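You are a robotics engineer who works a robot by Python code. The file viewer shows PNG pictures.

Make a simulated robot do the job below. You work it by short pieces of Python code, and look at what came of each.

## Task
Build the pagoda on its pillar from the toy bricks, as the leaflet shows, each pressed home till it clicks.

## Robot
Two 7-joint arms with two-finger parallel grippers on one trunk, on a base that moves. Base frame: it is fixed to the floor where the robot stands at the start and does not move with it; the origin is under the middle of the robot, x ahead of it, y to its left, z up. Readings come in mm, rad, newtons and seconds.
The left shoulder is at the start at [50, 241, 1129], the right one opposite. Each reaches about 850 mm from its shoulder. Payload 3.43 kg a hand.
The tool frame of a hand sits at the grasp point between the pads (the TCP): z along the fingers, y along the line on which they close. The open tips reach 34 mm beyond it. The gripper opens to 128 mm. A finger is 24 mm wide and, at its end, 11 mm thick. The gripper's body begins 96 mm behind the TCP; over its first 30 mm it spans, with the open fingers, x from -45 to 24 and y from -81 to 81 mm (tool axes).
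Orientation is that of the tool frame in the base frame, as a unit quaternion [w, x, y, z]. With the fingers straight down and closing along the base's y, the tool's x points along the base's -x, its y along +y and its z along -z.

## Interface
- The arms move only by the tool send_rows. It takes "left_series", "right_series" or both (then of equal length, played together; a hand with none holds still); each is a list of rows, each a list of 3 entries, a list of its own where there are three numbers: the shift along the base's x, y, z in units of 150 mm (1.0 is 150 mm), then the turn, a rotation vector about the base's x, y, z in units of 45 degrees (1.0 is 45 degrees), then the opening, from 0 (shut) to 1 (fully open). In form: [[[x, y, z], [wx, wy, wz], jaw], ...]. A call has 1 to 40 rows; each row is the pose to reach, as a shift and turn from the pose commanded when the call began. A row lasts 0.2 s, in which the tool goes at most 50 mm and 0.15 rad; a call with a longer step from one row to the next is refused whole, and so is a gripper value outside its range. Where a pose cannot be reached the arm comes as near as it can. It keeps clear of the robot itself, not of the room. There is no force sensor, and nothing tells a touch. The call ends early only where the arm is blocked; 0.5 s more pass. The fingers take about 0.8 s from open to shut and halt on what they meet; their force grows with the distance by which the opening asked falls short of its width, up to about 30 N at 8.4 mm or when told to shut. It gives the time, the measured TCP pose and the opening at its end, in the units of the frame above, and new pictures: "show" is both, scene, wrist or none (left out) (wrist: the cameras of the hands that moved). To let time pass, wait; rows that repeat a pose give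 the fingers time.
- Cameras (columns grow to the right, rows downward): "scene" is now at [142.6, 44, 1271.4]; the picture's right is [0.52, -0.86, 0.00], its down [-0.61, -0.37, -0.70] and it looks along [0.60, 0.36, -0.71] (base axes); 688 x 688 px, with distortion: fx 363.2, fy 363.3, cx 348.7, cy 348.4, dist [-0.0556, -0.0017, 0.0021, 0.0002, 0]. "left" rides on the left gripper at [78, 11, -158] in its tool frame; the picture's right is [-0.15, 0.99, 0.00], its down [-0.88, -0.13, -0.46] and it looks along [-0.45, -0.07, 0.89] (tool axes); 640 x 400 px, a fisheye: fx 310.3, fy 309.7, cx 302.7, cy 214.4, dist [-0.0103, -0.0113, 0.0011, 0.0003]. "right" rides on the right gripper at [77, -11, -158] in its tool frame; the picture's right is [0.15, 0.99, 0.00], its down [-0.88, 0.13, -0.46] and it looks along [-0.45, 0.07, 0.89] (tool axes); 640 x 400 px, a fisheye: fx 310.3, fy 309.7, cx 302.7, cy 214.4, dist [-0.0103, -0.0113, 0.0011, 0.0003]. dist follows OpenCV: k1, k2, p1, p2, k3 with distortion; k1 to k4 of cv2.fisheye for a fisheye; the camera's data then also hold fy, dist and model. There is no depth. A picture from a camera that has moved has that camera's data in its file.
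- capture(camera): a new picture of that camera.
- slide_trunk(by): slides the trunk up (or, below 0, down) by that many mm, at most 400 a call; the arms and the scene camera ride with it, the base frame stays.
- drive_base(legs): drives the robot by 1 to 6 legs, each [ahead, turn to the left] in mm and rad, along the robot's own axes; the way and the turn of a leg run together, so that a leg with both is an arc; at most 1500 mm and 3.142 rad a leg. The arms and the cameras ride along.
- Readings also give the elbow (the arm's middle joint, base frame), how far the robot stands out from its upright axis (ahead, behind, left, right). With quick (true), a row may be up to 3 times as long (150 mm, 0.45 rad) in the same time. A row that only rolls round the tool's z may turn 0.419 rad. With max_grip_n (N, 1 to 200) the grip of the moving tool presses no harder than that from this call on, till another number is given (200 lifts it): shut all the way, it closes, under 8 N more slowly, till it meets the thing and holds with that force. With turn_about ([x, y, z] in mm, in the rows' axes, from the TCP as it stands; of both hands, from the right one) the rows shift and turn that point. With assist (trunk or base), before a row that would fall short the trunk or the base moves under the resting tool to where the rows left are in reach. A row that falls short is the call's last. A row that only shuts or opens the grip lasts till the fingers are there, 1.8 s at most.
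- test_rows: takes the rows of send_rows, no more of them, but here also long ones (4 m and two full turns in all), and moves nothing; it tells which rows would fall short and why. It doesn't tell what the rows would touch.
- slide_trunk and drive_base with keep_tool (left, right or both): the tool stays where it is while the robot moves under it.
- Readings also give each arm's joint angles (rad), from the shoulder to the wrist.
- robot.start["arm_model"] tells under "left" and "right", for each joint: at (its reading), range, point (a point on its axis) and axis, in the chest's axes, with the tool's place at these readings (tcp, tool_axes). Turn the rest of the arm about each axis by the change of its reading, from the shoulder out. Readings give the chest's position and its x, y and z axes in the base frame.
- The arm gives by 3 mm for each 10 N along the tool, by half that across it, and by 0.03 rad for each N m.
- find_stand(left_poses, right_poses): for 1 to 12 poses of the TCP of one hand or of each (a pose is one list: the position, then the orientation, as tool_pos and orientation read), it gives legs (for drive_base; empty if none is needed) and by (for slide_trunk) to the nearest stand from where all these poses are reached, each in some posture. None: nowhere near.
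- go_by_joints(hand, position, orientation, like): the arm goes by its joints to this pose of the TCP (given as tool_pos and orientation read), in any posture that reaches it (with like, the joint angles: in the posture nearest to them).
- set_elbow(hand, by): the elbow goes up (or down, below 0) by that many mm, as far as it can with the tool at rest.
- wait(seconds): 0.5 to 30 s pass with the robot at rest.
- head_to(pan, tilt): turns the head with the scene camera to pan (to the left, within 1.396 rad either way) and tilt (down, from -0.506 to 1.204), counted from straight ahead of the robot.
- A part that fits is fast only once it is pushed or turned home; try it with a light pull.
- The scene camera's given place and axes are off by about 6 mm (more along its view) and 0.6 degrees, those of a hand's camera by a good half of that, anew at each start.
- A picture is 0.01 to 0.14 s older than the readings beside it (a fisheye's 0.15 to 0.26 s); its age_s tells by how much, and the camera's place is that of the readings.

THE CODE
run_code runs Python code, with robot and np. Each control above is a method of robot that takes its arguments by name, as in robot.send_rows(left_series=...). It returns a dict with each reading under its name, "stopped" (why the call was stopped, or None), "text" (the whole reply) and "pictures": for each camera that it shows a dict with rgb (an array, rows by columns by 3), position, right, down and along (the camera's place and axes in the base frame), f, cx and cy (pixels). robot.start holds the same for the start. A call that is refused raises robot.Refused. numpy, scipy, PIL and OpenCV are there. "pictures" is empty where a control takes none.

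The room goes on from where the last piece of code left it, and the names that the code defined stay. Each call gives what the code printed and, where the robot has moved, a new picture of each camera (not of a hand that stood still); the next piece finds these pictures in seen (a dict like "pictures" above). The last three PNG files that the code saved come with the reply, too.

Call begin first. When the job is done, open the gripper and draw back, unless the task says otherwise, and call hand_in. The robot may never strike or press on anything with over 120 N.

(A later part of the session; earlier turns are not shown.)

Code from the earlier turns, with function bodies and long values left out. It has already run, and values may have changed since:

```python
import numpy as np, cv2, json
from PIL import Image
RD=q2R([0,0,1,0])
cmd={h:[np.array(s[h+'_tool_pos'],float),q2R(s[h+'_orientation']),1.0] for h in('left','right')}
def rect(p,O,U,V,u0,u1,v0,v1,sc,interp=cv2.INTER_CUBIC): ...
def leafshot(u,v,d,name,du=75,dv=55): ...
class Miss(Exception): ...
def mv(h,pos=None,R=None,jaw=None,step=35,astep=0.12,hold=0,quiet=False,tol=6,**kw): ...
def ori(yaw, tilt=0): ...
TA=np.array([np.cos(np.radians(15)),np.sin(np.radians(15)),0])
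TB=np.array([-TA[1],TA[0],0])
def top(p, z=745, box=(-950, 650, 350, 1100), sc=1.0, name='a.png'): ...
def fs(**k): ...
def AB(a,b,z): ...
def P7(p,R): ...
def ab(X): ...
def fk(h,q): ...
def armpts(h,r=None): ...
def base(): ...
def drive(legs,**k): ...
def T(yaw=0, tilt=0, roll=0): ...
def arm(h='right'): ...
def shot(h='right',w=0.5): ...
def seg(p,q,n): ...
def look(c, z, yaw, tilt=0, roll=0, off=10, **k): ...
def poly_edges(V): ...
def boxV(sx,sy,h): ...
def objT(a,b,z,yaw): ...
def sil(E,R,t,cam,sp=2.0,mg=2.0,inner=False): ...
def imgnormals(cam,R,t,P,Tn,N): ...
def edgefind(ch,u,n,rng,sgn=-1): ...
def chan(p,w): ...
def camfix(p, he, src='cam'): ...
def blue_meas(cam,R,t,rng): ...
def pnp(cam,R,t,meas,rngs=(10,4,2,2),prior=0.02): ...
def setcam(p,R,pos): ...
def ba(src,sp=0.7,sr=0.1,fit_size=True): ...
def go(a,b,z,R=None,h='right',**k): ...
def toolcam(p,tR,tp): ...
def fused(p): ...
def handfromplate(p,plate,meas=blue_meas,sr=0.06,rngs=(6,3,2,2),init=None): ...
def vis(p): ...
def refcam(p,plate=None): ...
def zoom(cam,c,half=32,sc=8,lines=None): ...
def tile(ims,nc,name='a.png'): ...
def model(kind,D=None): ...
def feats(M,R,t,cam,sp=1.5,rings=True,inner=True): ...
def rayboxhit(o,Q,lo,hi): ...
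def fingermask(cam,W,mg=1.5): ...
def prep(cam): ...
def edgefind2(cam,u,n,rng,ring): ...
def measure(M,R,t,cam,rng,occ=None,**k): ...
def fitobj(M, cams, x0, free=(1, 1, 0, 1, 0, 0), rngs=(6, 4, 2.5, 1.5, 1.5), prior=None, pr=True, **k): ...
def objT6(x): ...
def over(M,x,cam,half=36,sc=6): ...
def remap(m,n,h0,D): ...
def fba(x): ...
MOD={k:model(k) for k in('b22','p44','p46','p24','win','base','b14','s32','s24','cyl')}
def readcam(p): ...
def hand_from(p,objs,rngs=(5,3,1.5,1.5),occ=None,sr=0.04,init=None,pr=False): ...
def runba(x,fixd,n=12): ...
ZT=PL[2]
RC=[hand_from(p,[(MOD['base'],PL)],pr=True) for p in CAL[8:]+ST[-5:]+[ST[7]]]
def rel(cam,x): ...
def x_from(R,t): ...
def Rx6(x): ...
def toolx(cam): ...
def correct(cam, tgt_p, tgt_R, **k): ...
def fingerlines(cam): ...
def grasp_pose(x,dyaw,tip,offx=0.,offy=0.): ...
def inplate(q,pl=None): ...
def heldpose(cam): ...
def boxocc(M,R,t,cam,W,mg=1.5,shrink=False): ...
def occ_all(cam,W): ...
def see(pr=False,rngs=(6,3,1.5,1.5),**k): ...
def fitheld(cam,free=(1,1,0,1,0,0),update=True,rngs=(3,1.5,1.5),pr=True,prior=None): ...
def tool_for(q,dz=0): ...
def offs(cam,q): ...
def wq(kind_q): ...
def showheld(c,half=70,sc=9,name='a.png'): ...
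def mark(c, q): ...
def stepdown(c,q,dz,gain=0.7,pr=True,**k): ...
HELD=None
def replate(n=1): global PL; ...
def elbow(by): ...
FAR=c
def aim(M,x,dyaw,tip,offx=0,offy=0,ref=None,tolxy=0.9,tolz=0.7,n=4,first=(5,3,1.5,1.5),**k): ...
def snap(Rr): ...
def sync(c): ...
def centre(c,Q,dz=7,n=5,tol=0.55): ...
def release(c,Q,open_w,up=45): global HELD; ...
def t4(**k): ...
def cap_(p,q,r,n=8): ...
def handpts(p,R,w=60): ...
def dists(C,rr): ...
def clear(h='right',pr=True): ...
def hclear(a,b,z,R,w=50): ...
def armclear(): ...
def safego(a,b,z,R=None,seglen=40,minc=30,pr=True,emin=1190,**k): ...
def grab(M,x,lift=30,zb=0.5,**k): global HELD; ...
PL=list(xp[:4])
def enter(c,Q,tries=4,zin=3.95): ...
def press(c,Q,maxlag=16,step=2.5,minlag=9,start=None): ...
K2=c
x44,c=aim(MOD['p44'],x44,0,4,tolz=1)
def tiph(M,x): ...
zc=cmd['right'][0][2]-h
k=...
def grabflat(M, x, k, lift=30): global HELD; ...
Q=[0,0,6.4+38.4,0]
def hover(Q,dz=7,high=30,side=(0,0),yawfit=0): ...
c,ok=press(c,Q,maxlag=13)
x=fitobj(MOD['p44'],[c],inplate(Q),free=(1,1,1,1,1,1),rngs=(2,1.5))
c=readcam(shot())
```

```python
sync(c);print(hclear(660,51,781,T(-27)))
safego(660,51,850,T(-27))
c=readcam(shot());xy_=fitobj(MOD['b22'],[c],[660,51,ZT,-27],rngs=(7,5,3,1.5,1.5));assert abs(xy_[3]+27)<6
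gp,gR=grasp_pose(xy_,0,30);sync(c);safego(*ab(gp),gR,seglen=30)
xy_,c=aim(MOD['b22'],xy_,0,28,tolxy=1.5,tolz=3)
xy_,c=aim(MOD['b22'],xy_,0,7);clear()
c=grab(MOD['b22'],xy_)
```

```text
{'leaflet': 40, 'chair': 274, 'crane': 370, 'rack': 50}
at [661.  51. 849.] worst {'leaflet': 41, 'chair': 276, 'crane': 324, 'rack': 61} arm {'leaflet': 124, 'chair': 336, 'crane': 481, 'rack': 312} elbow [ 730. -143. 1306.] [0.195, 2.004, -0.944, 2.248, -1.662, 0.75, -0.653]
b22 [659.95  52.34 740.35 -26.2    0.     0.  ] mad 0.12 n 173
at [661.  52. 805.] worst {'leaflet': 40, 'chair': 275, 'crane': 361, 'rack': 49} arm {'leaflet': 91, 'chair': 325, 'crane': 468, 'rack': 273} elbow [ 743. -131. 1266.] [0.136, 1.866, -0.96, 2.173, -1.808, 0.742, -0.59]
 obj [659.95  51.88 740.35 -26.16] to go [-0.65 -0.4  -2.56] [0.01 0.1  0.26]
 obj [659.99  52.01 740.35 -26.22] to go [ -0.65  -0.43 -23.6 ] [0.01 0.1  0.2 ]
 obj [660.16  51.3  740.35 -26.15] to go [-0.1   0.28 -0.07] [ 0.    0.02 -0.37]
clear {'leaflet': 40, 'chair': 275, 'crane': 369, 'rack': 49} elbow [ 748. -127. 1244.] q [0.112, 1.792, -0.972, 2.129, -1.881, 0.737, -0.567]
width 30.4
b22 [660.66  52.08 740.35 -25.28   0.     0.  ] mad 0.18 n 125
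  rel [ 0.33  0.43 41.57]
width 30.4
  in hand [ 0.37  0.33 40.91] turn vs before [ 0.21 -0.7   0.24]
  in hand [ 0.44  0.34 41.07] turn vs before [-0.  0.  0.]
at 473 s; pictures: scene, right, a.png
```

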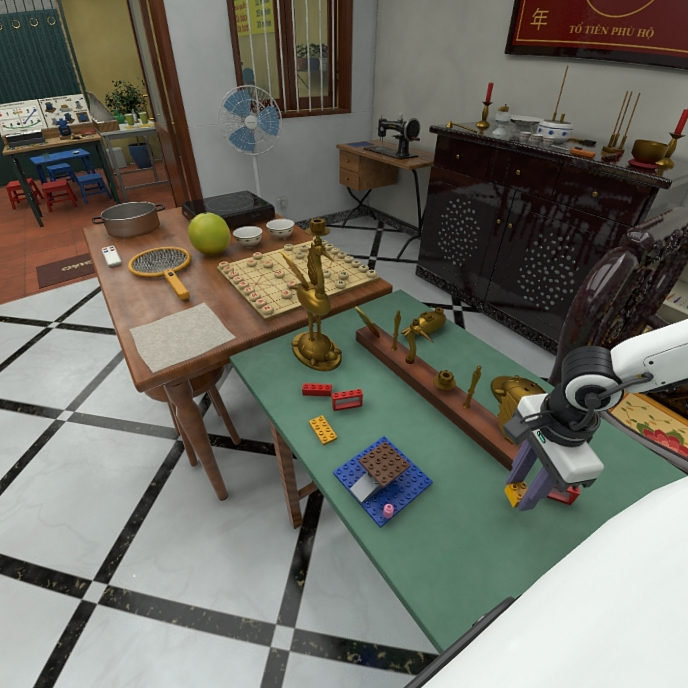

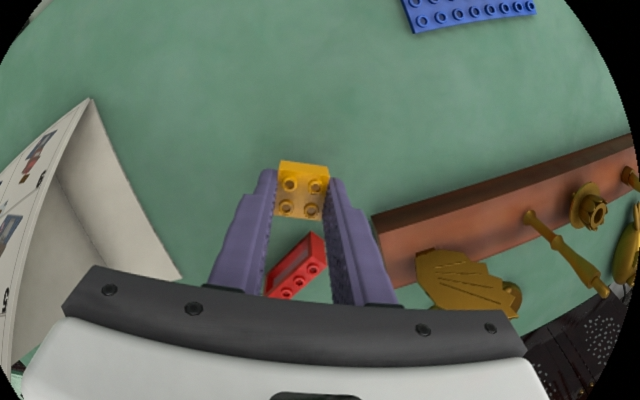

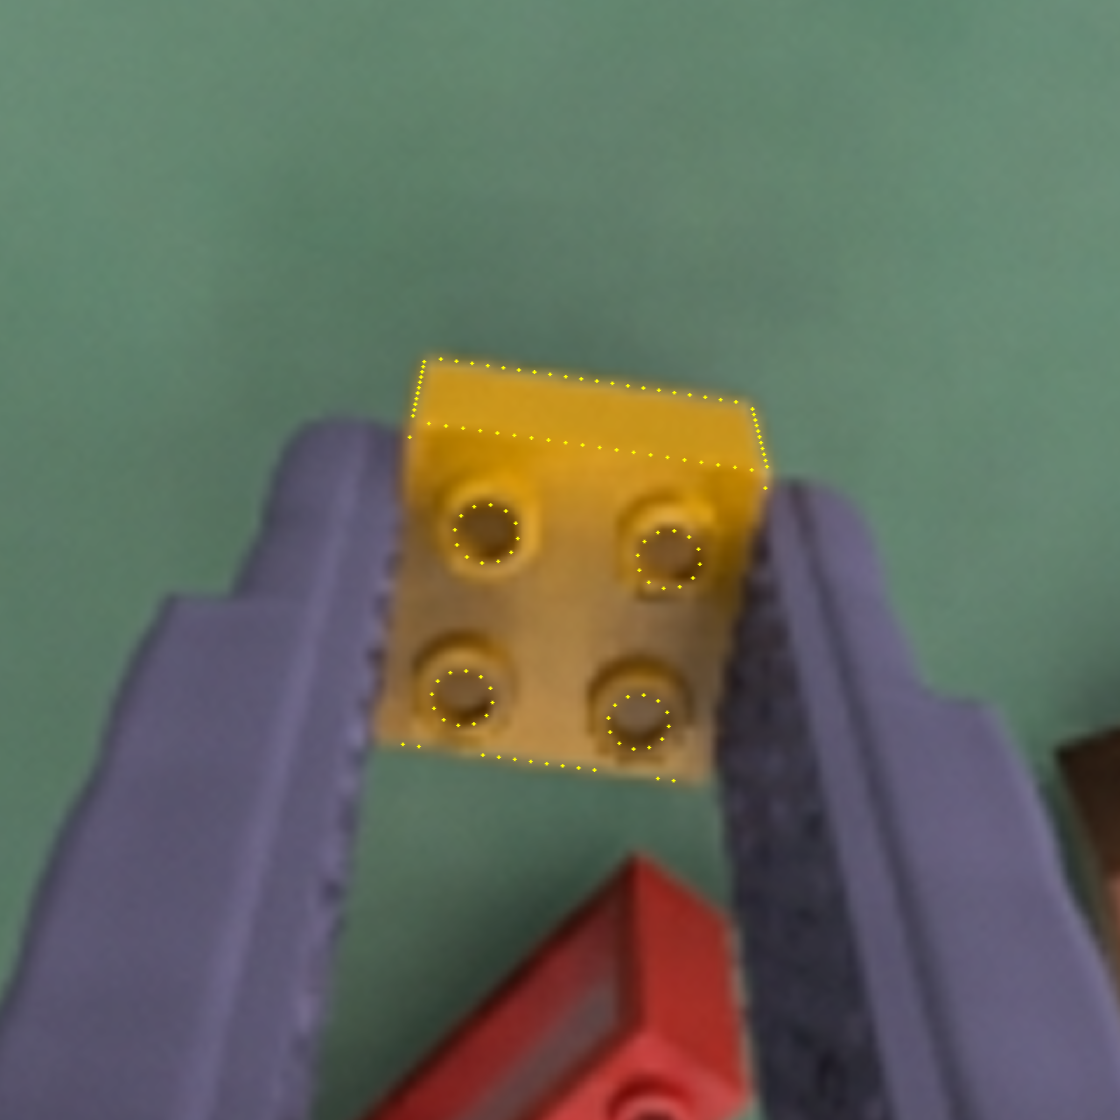

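```python
sync(c);safego(650,70,900,T(-20),seglen=30);safego(530,210,900,T(4),seglen=30)
Q=[0,0,6.4+38.4+6.4,0]
c=hover(Q);c,ok=enter(c,Q);print(ok)
if ok: c,ok=press(c,Q,maxlag=13)
showheld(c,110,6)
```

```text
at [653.  70. 900.] worst {'leaflet': 44, 'chair': 281, 'crane': 331, 'rack': 64} arm {'leaflet': 165, 'chair': 348, 'crane': 483, 'rack': 345} elbow [ 719. -154. 1327.] [0.265, 2.079, -0.827, 2.278, -1.477, 0.873, -0.843]
at [531. 210. 901.] worst {'leaflet': 84, 'chair': 291, 'crane': 180, 'rack': 105} arm {'leaflet': 162, 'chair': 291, 'crane': 327, 'rack': 271} elbow [ 727.   -3. 1221.] [1.808, 1.197, -2.073, 2.035, -1.614, 1.283, -0.829]
base [510.21 224.13 740.35   4.16   0.     0.  ] mad 0.09 n 340
plate [510.21 224.13 740.35   4.16] mad 0.09 339
  in hand [ 0.53  0.28 41.07] turn vs before [-0.  0. -0.]
[ 1.2  -2.56 29.35 -0.04  0.22 -0.18]
[-0.16  0.53 11.58 -0.11  0.22 -0.16]
 centre [ 0.14  0.76  8.13 -0.1  -0.17  0.12]
 centre [-0.57 -0.16  7.03 -0.05 -0.24  0.09]
 centre [-0.56 -0.08  7.02 -0.04 -0.24  0.1 ]
 centre [-0.73  0.29  7.12  0.17  0.2   0.1 ]
 centre [ 0.28  0.11  6.97  0.2   0.22 -0.41]
aim 5.3 offs [ 0.09  0.06  4.95  0.15  0.22 -0.35] lag -0.3 plate-vs-reading [-0.42 -1.17 -0.37] w 30.4 mad 0.10
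aim 3.5 offs [ 0.22 -0.47  3.49  0.16  0.21 -0.37] lag -0.0 plate-vs-reading [-0.74  0.29  0.1 ] w 30.4 mad 0.10
aim 2.0 offs [ 0.05  0.08  2.98  0.24  0.15 -0.36] lag 1.0 plate-vs-reading [ 0.35 -0.6  -0.48] w 30.4 mad 0.10
True
aim -0.5 offs [ 0.03  0.16  2.44  0.18  0.07 -0.37] lag 2.9 plate-vs-reading [-0.32 -1.29 -0.47] w 30.4 mad 0.11
aim -3.0 offs [ 0.02  0.12  2.    0.24  0.04 -0.38] lag 5.0 plate-vs-reading [-1.06 -0.81 -0.05] w 30.4 mad 0.10
aim -5.5 offs [ 0.05 -0.   -0.43  0.28  0.17 -0.32] lag 5.1 plate-vs-reading [-0.78 -0.13 -0.22] w 30.4 mad 0.10
aim -8.0 offs [ 0.05 -0.   -0.5   0.28  0.19 -0.3 ] lag 7.5 plate-vs-reading [-0.79 -0.11 -0.18] w 30.4 mad 0.10
aim -10.5 offs [-0.01  0.13 -0.56  0.06  0.1  -0.33] lag 9.9 plate-vs-reading [-0.81 -0.27  0.28] w 30.4 mad 0.10
home; travel 3.54
at 500 s; pictures: scene, right, a.png
```

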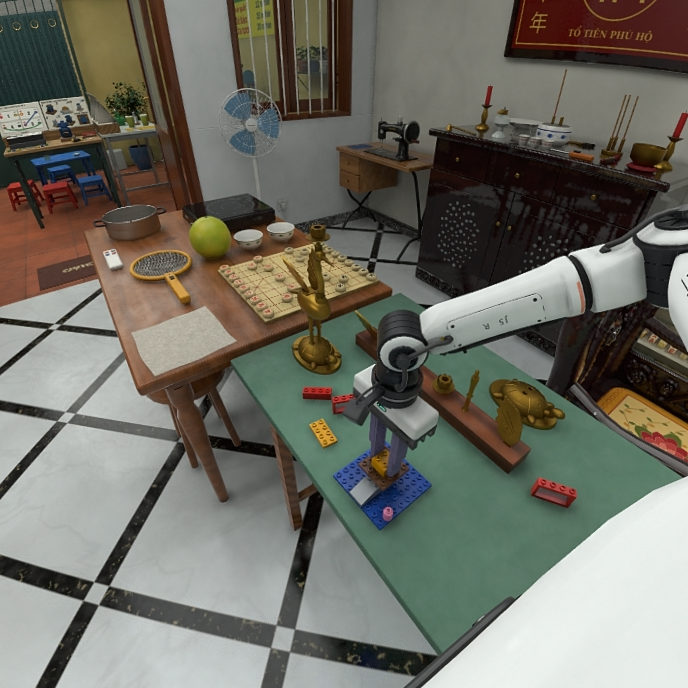

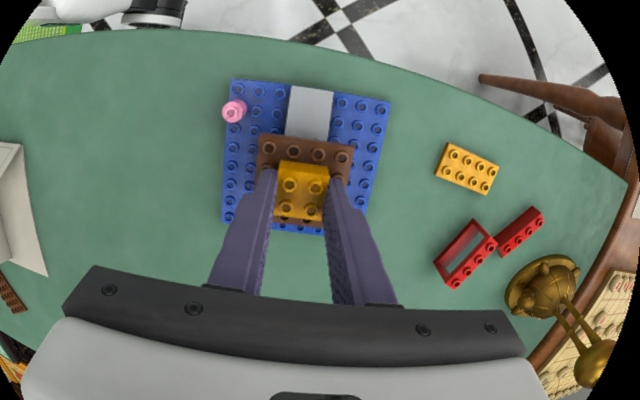

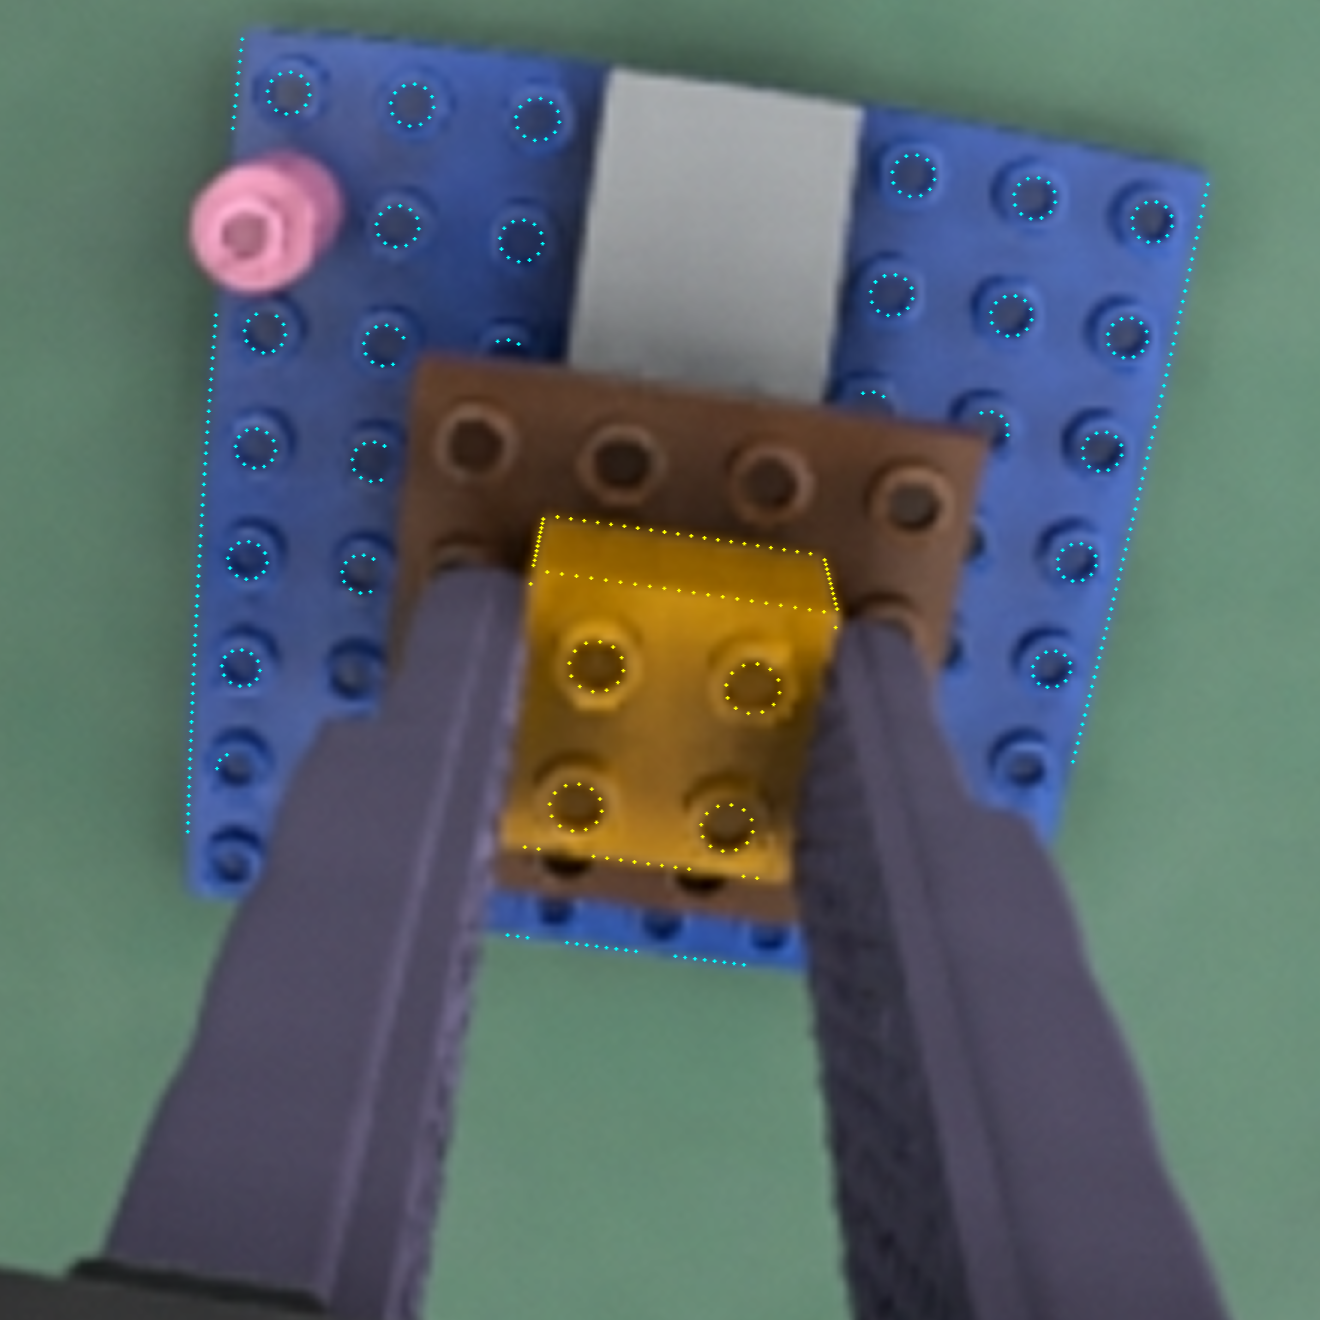

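```python
c=release(c,Q,46,up=50)
w1=fitobj(MOD['win'],[RC[i] for i in (0,1,2,5,6,7,12)],[560,408,ZT,-115],free=(1,1,0,1,0,0),rngs=(9,7,5,3,1.5,1.5))
w2=fitobj(MOD['win'],[FAR,RC[3],RC[8],RC[9],RC[10]],[735,16,ZT,35],free=(1,1,0,1,0,0),rngs=(9,7,5,3,1.5,1.5))
xs1=fitobj(MOD['s24'],[RC[i] for i in (0,5,6,7,12)]+[readcam(K2) if 0 else K2],[532,474,ZT,-125],free=(1,1,0,1,0,0),rngs=(9,7,5,3,1.5,1.5))
x24=fitobj(MOD['p24'],[RC[i] for i in (0,5,6,7,12)],[477,371,ZT,-4],free=(1,1,0,1,0,0),rngs=(9,7,5,3,1.5,1.5))
tile([over(MOD['win'],w1,k,45,5) for k in (RC[1],RC[5],RC[6],RC[2])]+[over(MOD['win'],w2,k,45,5) for k in (FAR,RC[3],RC[8],RC[10])]+[over(MOD['s24'],xs1,k,45,5) for k in (RC[5],RC[6],K2)]+[over(MOD['p24'],x24,RC[0],45,5)],4)
for y in (w2[3],w2[3]-180): print(y,hclear(w2[0],w2[1],780,T(y),80))
for y in (w1[3]+180,w1[3],w1[3]+90,w1[3]+270): print(y,hclear(w1[0],w1[1],780,T(y),80))
```

```text
aim -1.4 offs [ 0.09  0.   -0.52  0.09  0.22 -0.31] lag 0.8 plate-vs-reading [-0.2  -1.66 -0.81] w 30.4 mad 0.10
base [510.53 222.53 740.35   4.15   0.     0.  ] mad 0.13 n 376
win [ 555.6   401.01  740.35 -111.47    0.      0.  ] mad 0.18 n 1194
win [735.94  23.37 740.35  32.4    0.     0.  ] mad 0.27 n 514
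s24 [ 525.57  475.45  740.35 -126.53    0.      0.  ] mad 0.22 n 1097
p24 [477.14 374.1  740.35  -4.16   0.     0.  ] mad 0.16 n 1108
32.40487643343085 {'leaflet': 28, 'chair': 252, 'crane': 394, 'rack': 38}
-147.59512356656916 {'leaflet': 69, 'chair': 191, 'crane': 400, 'rack': 38}
68.53465179357534 {'leaflet': 390, 'chair': 403, 'crane': 37, 'rack': 62}
-111.46534820642466 {'leaflet': 421, 'chair': 402, 'crane': 20, 'rack': 74}
-21.465348206424665 {'leaflet': 394, 'chair': 450, 'crane': 28, 'rack': 96}
158.53465179357534 {'leaflet': 405, 'chair': 388, 'crane': 25, 'rack': 78}
at 504 s; pictures: scene, right, a.png
```

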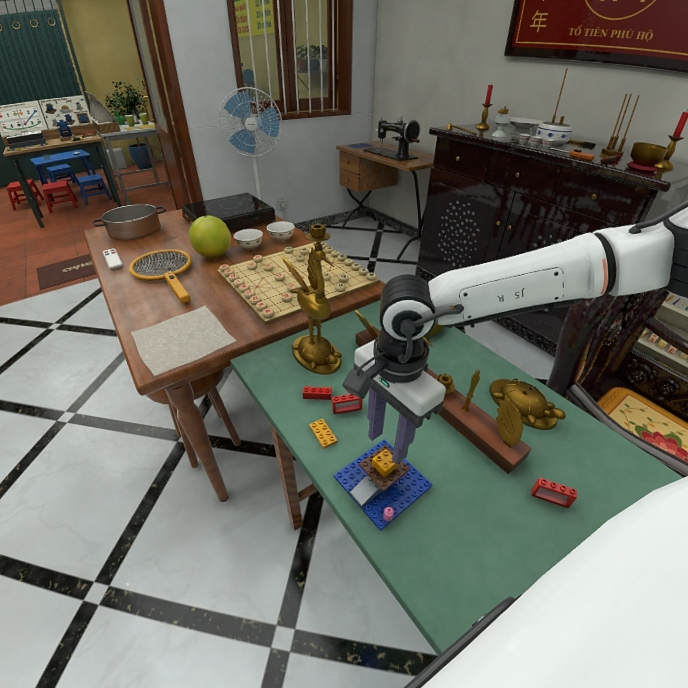

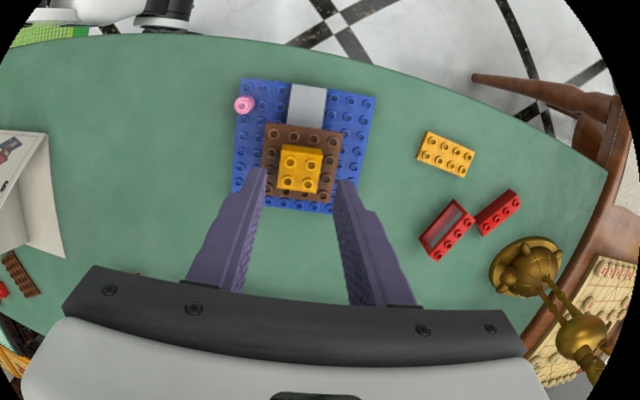

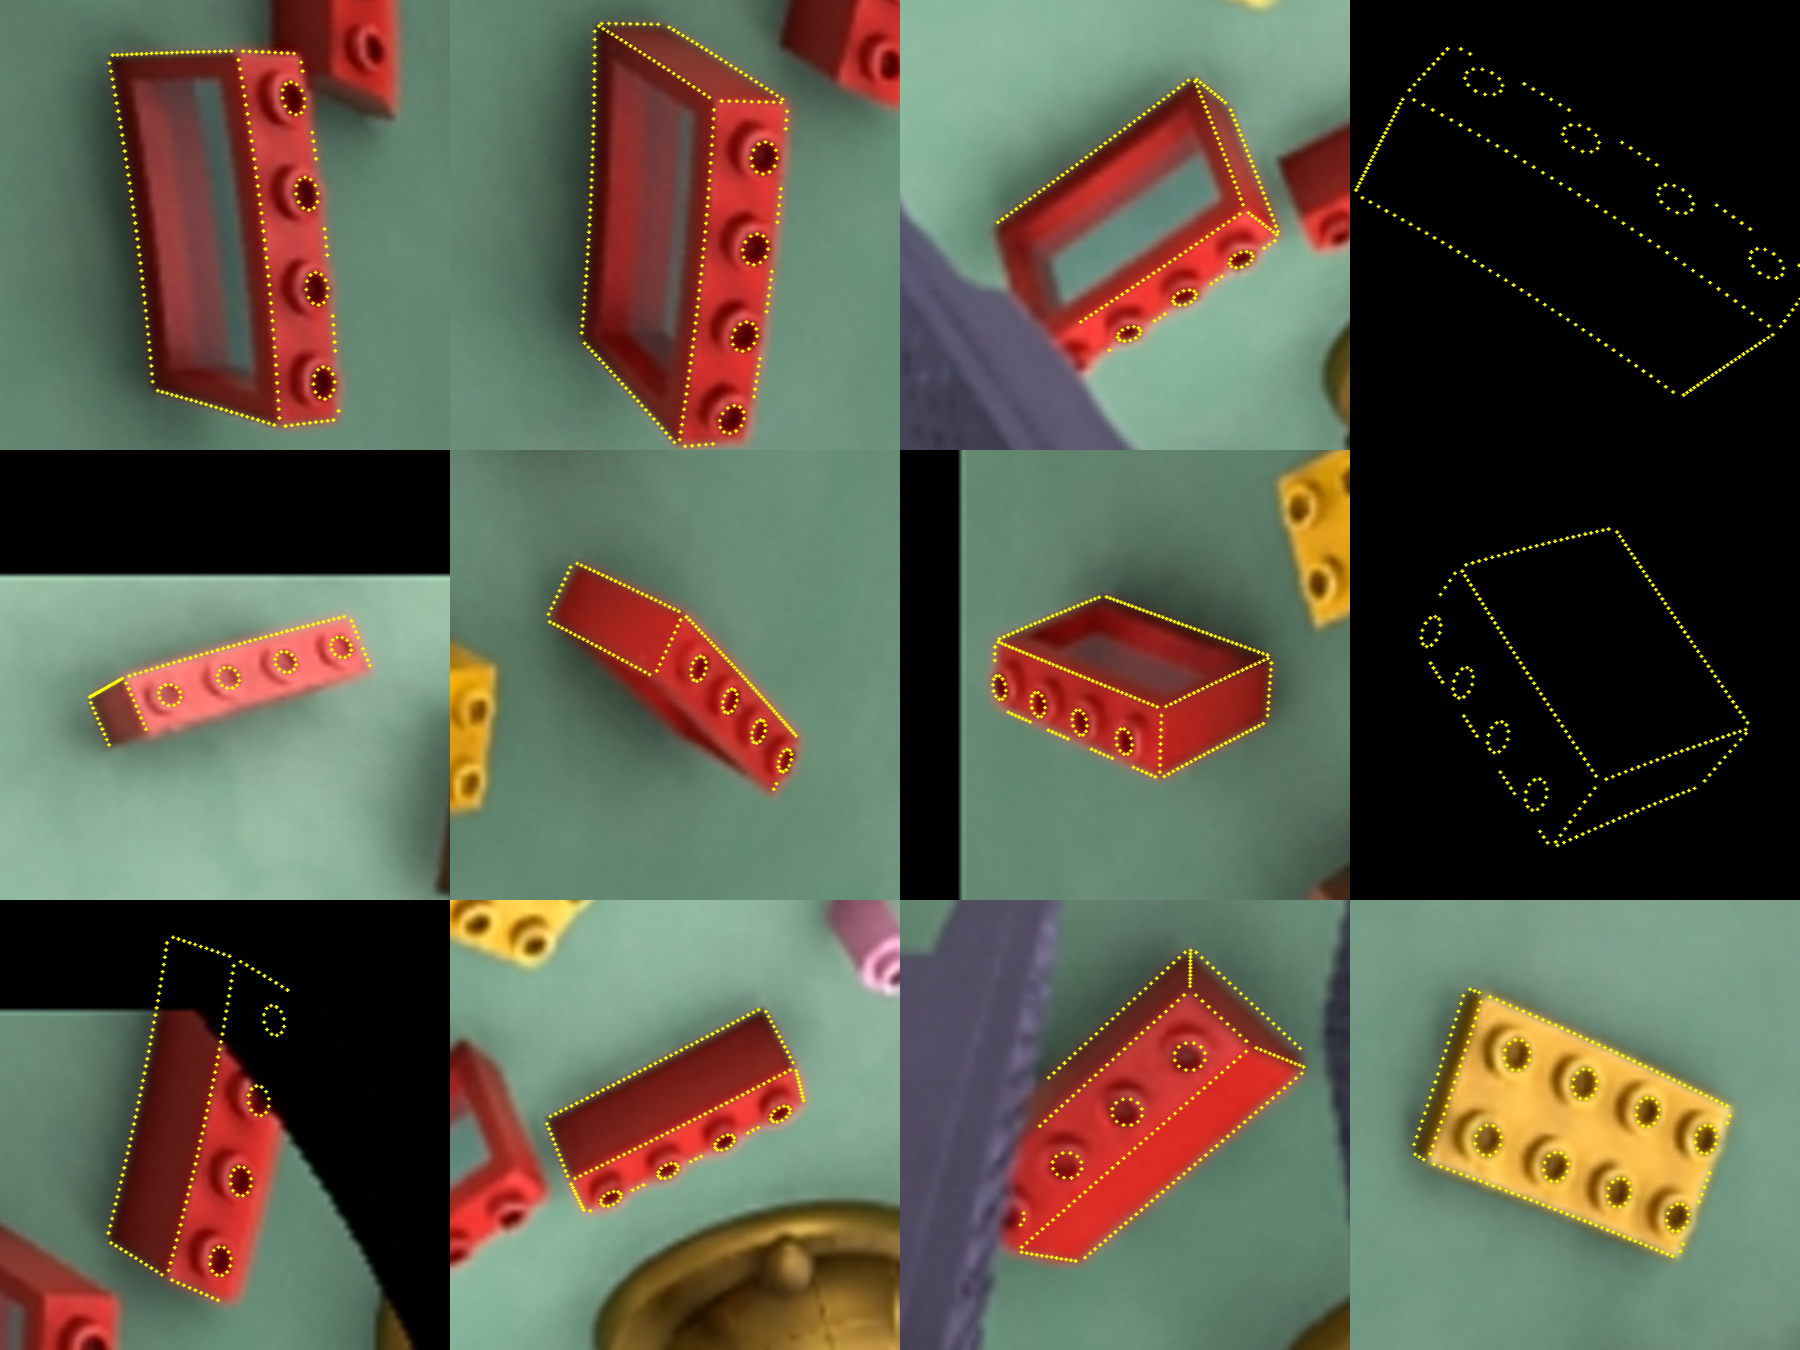

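```python
safego(560,200,940,T(-60),jaw=80/128)
safego(680,90,950,T(-147.6))
safego(w2[0],w2[1],880,T(-147.6),seglen=30)
c=readcam(shot());w2=fitobj(MOD['win'],[c],w2,rngs=(5,3,1.5,1.5))
Image.fromarray(over(MOD['win'],w2,c,70,8)).save('b.png')
gp,gR=grasp_pose(w2,-180,50);sync(c);safego(*ab(gp),gR,seglen=30)
w2,c=aim(MOD['win'],w2,-180,48,tolxy=1.5,tolz=3);clear()
```

```text
at [560. 202. 940.] worst {'leaflet': 158, 'chair': 291, 'crane': 177, 'rack': 123} arm {'leaflet': 158, 'chair': 299, 'crane': 355, 'rack': 293} elbow [ 738.  -36. 1225.] [1.908, 1.311, -2.039, 2.059, -1.56, 1.403, 0.187]
at [681.  92. 950.] worst {'leaflet': 100, 'chair': 235, 'crane': 214, 'rack': 104} arm {'leaflet': 188, 'chair': 332, 'crane': 490, 'rack': 358} elbow [ 733. -186. 1294.] [0.684, 1.96, -0.977, 2.157, -1.447, 1.19, 1.258]
at [737.  26. 880.] worst {'leaflet': 61, 'chair': 192, 'crane': 329, 'rack': 70} arm {'leaflet': 139, 'chair': 318, 'crane': 530, 'rack': 343} elbow [ 722. -202. 1313.] [0.639, 2.058, -1.326, 2.077, -1.484, 0.848, 1.026]
win [736.33  23.06 740.35  31.9    0.     0.  ] mad 0.19 n 232
at [736.  22. 826.] worst {'leaflet': 61, 'chair': 193, 'crane': 390, 'rack': 43} arm {'leaflet': 101, 'chair': 304, 'crane': 515, 'rack': 302} elbow [ 737. -178. 1287.] [0.578, 1.937, -1.408, 2.016, -1.6, 0.728, 1.114]
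 obj [736.4   21.99 740.35  32.09] to go [ 0.64  0.91 -3.57] [-0.09 -0.11  0.04]
 obj [736.77  22.38 740.35  32.  ] to go [0.59 0.38 0.61] [-0.05 -0.05  0.03]
clear {'leaflet': 69, 'chair': 194, 'crane': 393, 'rack': 42} elbow [ 738. -176. 1284.] q [0.574, 1.927, -1.412, 2.009, -1.609, 0.721, 1.121]
at 522 s; pictures: scene, right, b.png
```

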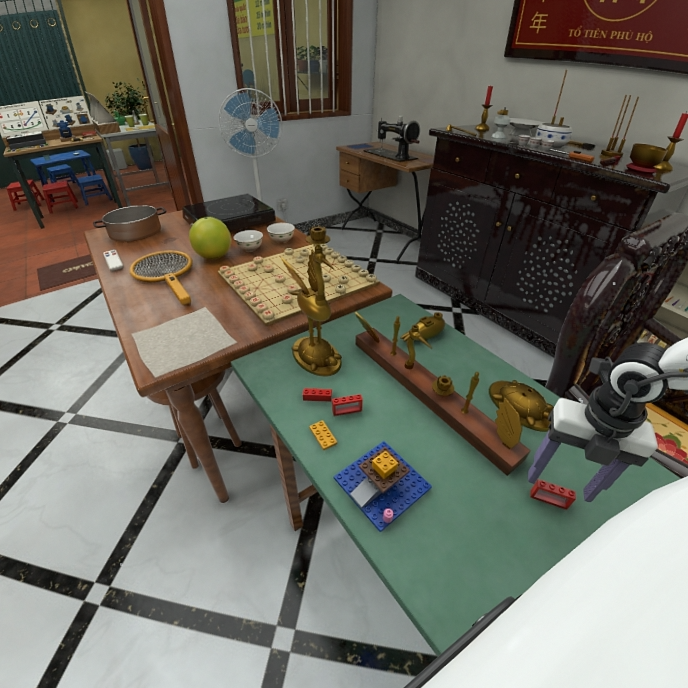

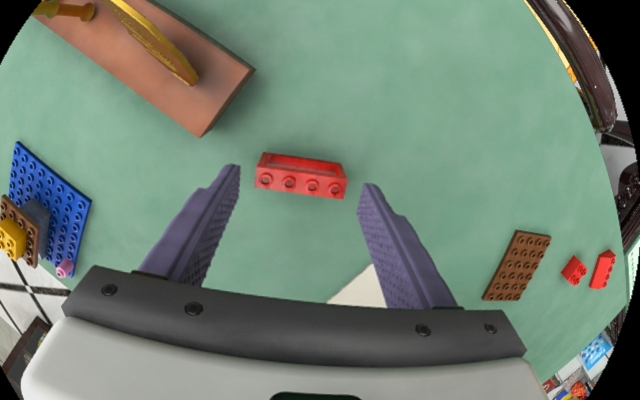

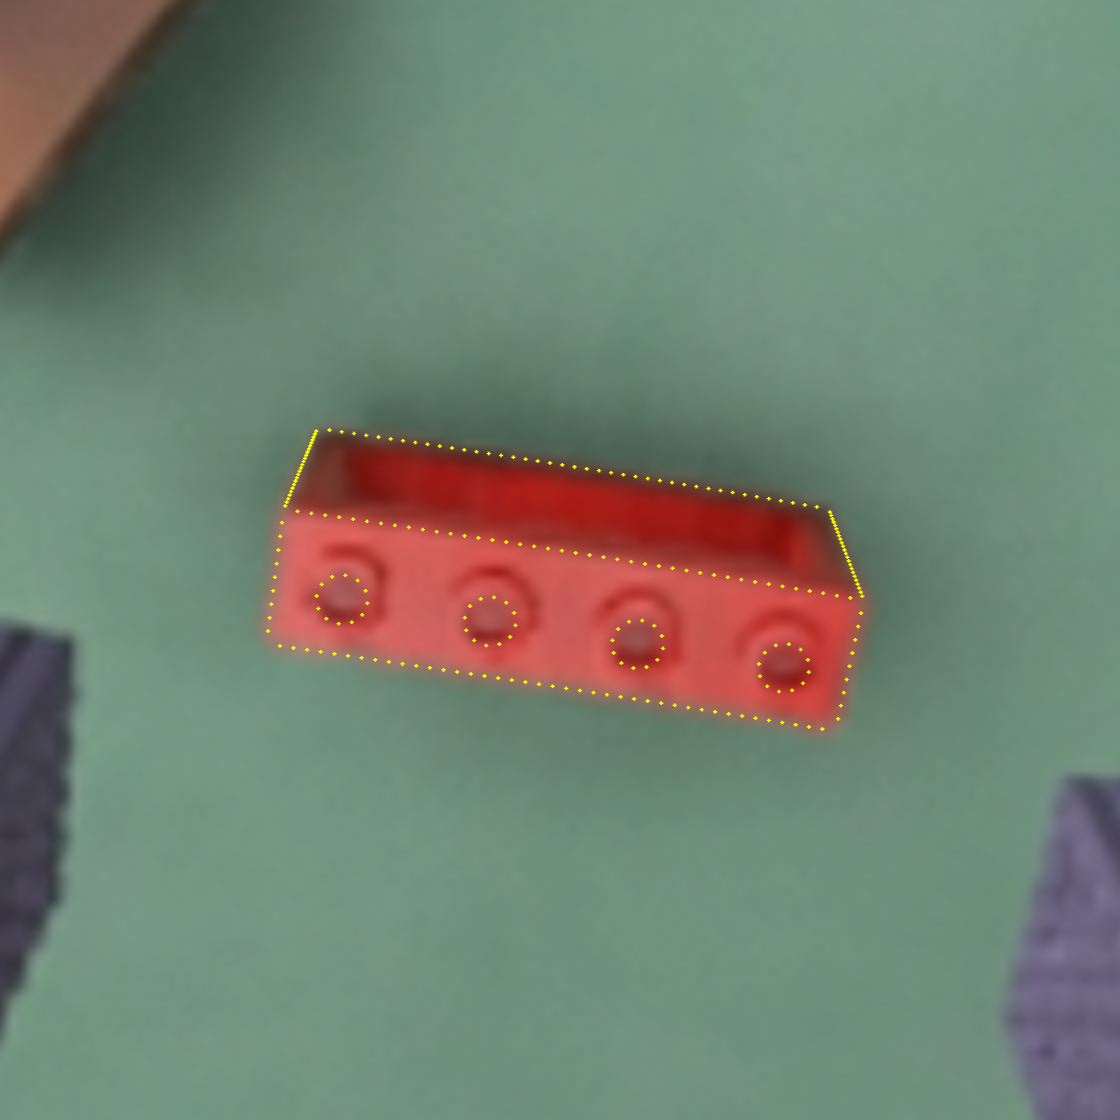

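```python
w2,c=aim(MOD['win'],w2,-180,25,tolxy=1.5,tolz=3,n=1);clear()
w2,c=aim(MOD['win'],w2,-180,8);clear()
c=grab(MOD['win'],w2,zb=0.2);fitheld(c,(1,1,1,1,0,0),False)
```

```text
obj [736.82  22.39 740.35  31.96] to go [  0.53   0.41 -22.38] [-0.05 -0.04 -0.02]
 obj [736.24  22.37 740.35  32.14] to go [1.36 0.04 0.1 ] [-0.08 -0.13  0.12]
clear {'leaflet': 71, 'chair': 193, 'crane': 396, 'rack': 39} elbow [ 743. -166. 1270.] q [0.552, 1.868, -1.436, 1.97, -1.656, 0.681, 1.157]
 obj [736.29  22.36 740.35  32.1 ] to go [  1.33  -0.06 -17.04] [-0.09 -0.12  0.13]
 obj [735.85  23.25 740.35  32.15] to go [-1.01 -1.05 -0.39] [0.25 0.28 0.15]
 obj [736.5   22.62 740.35  32.08] to go [-0.36  0.27  0.33] [-0.08 -0.09  0.08]
clear {'leaflet': 67, 'chair': 191, 'crane': 400, 'rack': 37} elbow [ 746. -158. 1259.] q [0.534, 1.824, -1.456, 1.93, -1.682, 0.651, 1.171]
width 62.6
win [736.55  22.38 740.35  32.14   0.     0.  ] mad 0.21 n 148
  rel [-0.22  0.2  41.67]
width 62.6
  in hand [-0.65  0.09 41.77] turn vs before [ 0.16 -0.7   0.1 ]
  in hand [-0.15  0.1  41.47] turn vs before [ 0. -0.  0.]
  in hand [-1.17  0.31 43.59] turn vs before [-0.    0.   -0.04]
at 530 s; pictures: scene, right, a.png
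```

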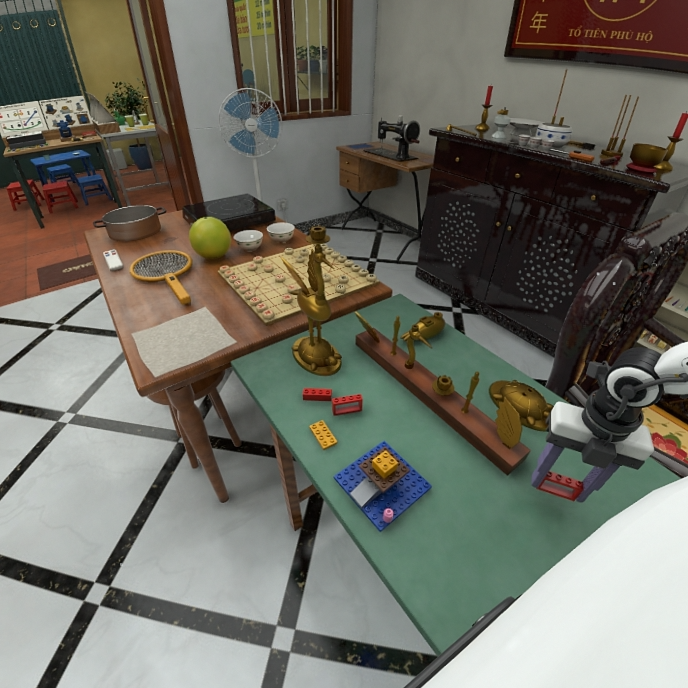

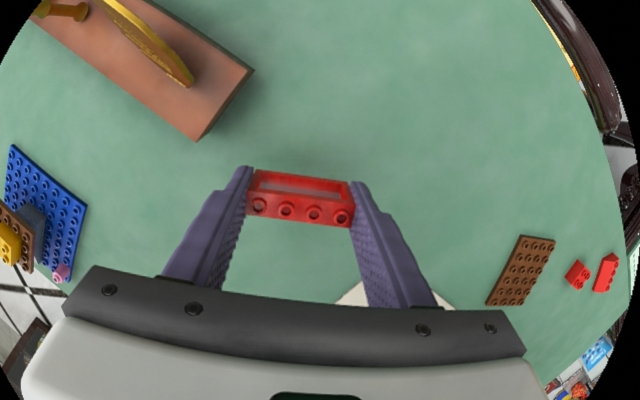

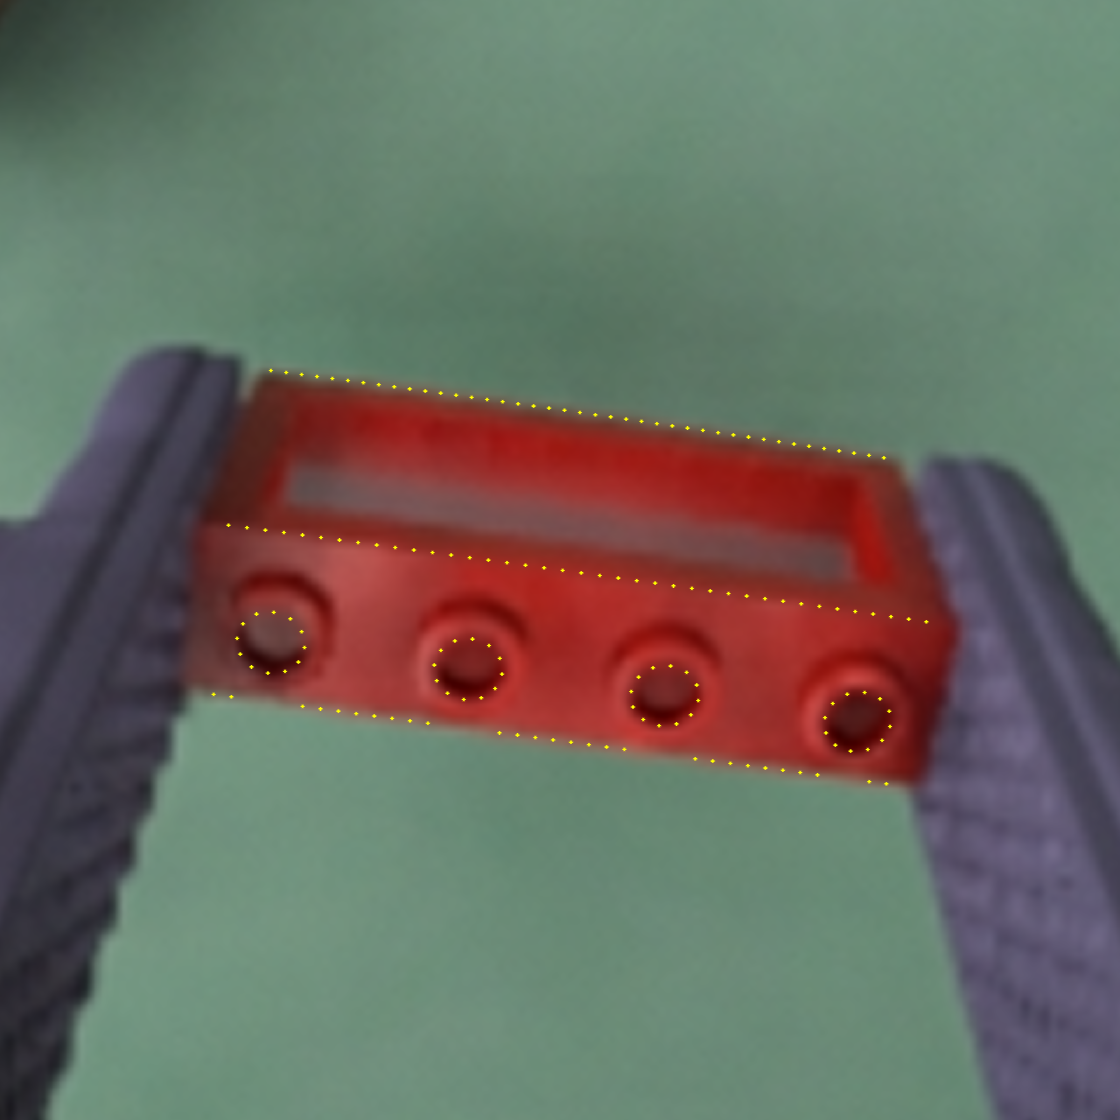

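```python
sync(c);safego(730,30,950,T(-147),seglen=30);safego(620,150,960,T(-70),seglen=30);safego(540,220,930,T(4),seglen=30)
Q=[24,0,6.4+38.4+6.4-0.4,180];print(x_from(tool_for(Q)[1]*RD.inv(),tool_for(Q)[0]))
c=hover(Q,high=35,side=(4,0));c,ok=enter(c,Q);print(ok);showheld(c,110,6)
```

```text
at [731.  29. 947.] worst {'leaflet': 60, 'chair': 193, 'crane': 381, 'rack': 50} arm {'leaflet': 186, 'chair': 343, 'crane': 549, 'rack': 391} elbow [ 705. -229. 1334.] [0.717, 2.176, -1.19, 2.138, -1.353, 1.037, 0.97]
at [619. 148. 959.] worst {'leaflet': 96, 'chair': 225, 'crane': 249, 'rack': 104} arm {'leaflet': 150, 'chair': 331, 'crane': 420, 'rack': 314} elbow [ 752. -119. 1218.] [0.661, 1.618, -0.728, 2.142, -1.574, 1.496, 0.176]
at [540. 221. 928.] worst {'leaflet': 125, 'chair': 301, 'crane': 169, 'rack': 107} arm {'leaflet': 182, 'chair': 301, 'crane': 333, 'rack': 292} elbow [ 726.   -3. 1248.] [1.925, 1.187, -2.154, 2.009, -1.562, 1.281, -0.876]
[534.33 224.15 832.63   4.15   0.     0.  ]
base [510.54 222.71 740.35   4.02   0.     0.  ] mad 0.10 n 406
plate [510.54 222.71 740.35   4.02] mad 0.09 408
  in hand [-0.21  0.27 41.47] turn vs before [ 0. -0. -0.]
[ 2.91  0.31 32.06  0.11  0.    0.28]
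[ 4.03 -0.83 11.16  0.08  0.12 -0.25]
 centre [ 1.29 -0.54  6.45  0.12  0.11 -0.22]
 centre [ 1.24 -0.42  7.52 -0.26 -0.31  0.27]
 centre [-0.11  0.18  6.38  0.04  0.11 -0.24]
aim 5.3 offs [-0.26 -0.55  6.42  0.05  0.11 -0.26] lag 1.1 plate-vs-reading [-0.09 -0.33  0.58] w 62.6 mad 0.11
aim 3.5 offs [-0.33 -0.62  4.4   0.09  0.01 -0.2 ] lag 0.9 plate-vs-reading [ 1.24  0.19 -0.53] w 62.6 mad 0.10
aim 2.0 offs [ 0.07  0.04  3.56 -0.03  0.13 -0.07] lag 1.6 plate-vs-reading [-0.36 -0.49 -0.82] w 62.6 mad 0.09
True
at 555 s; pictures: scene, right, a.png
```

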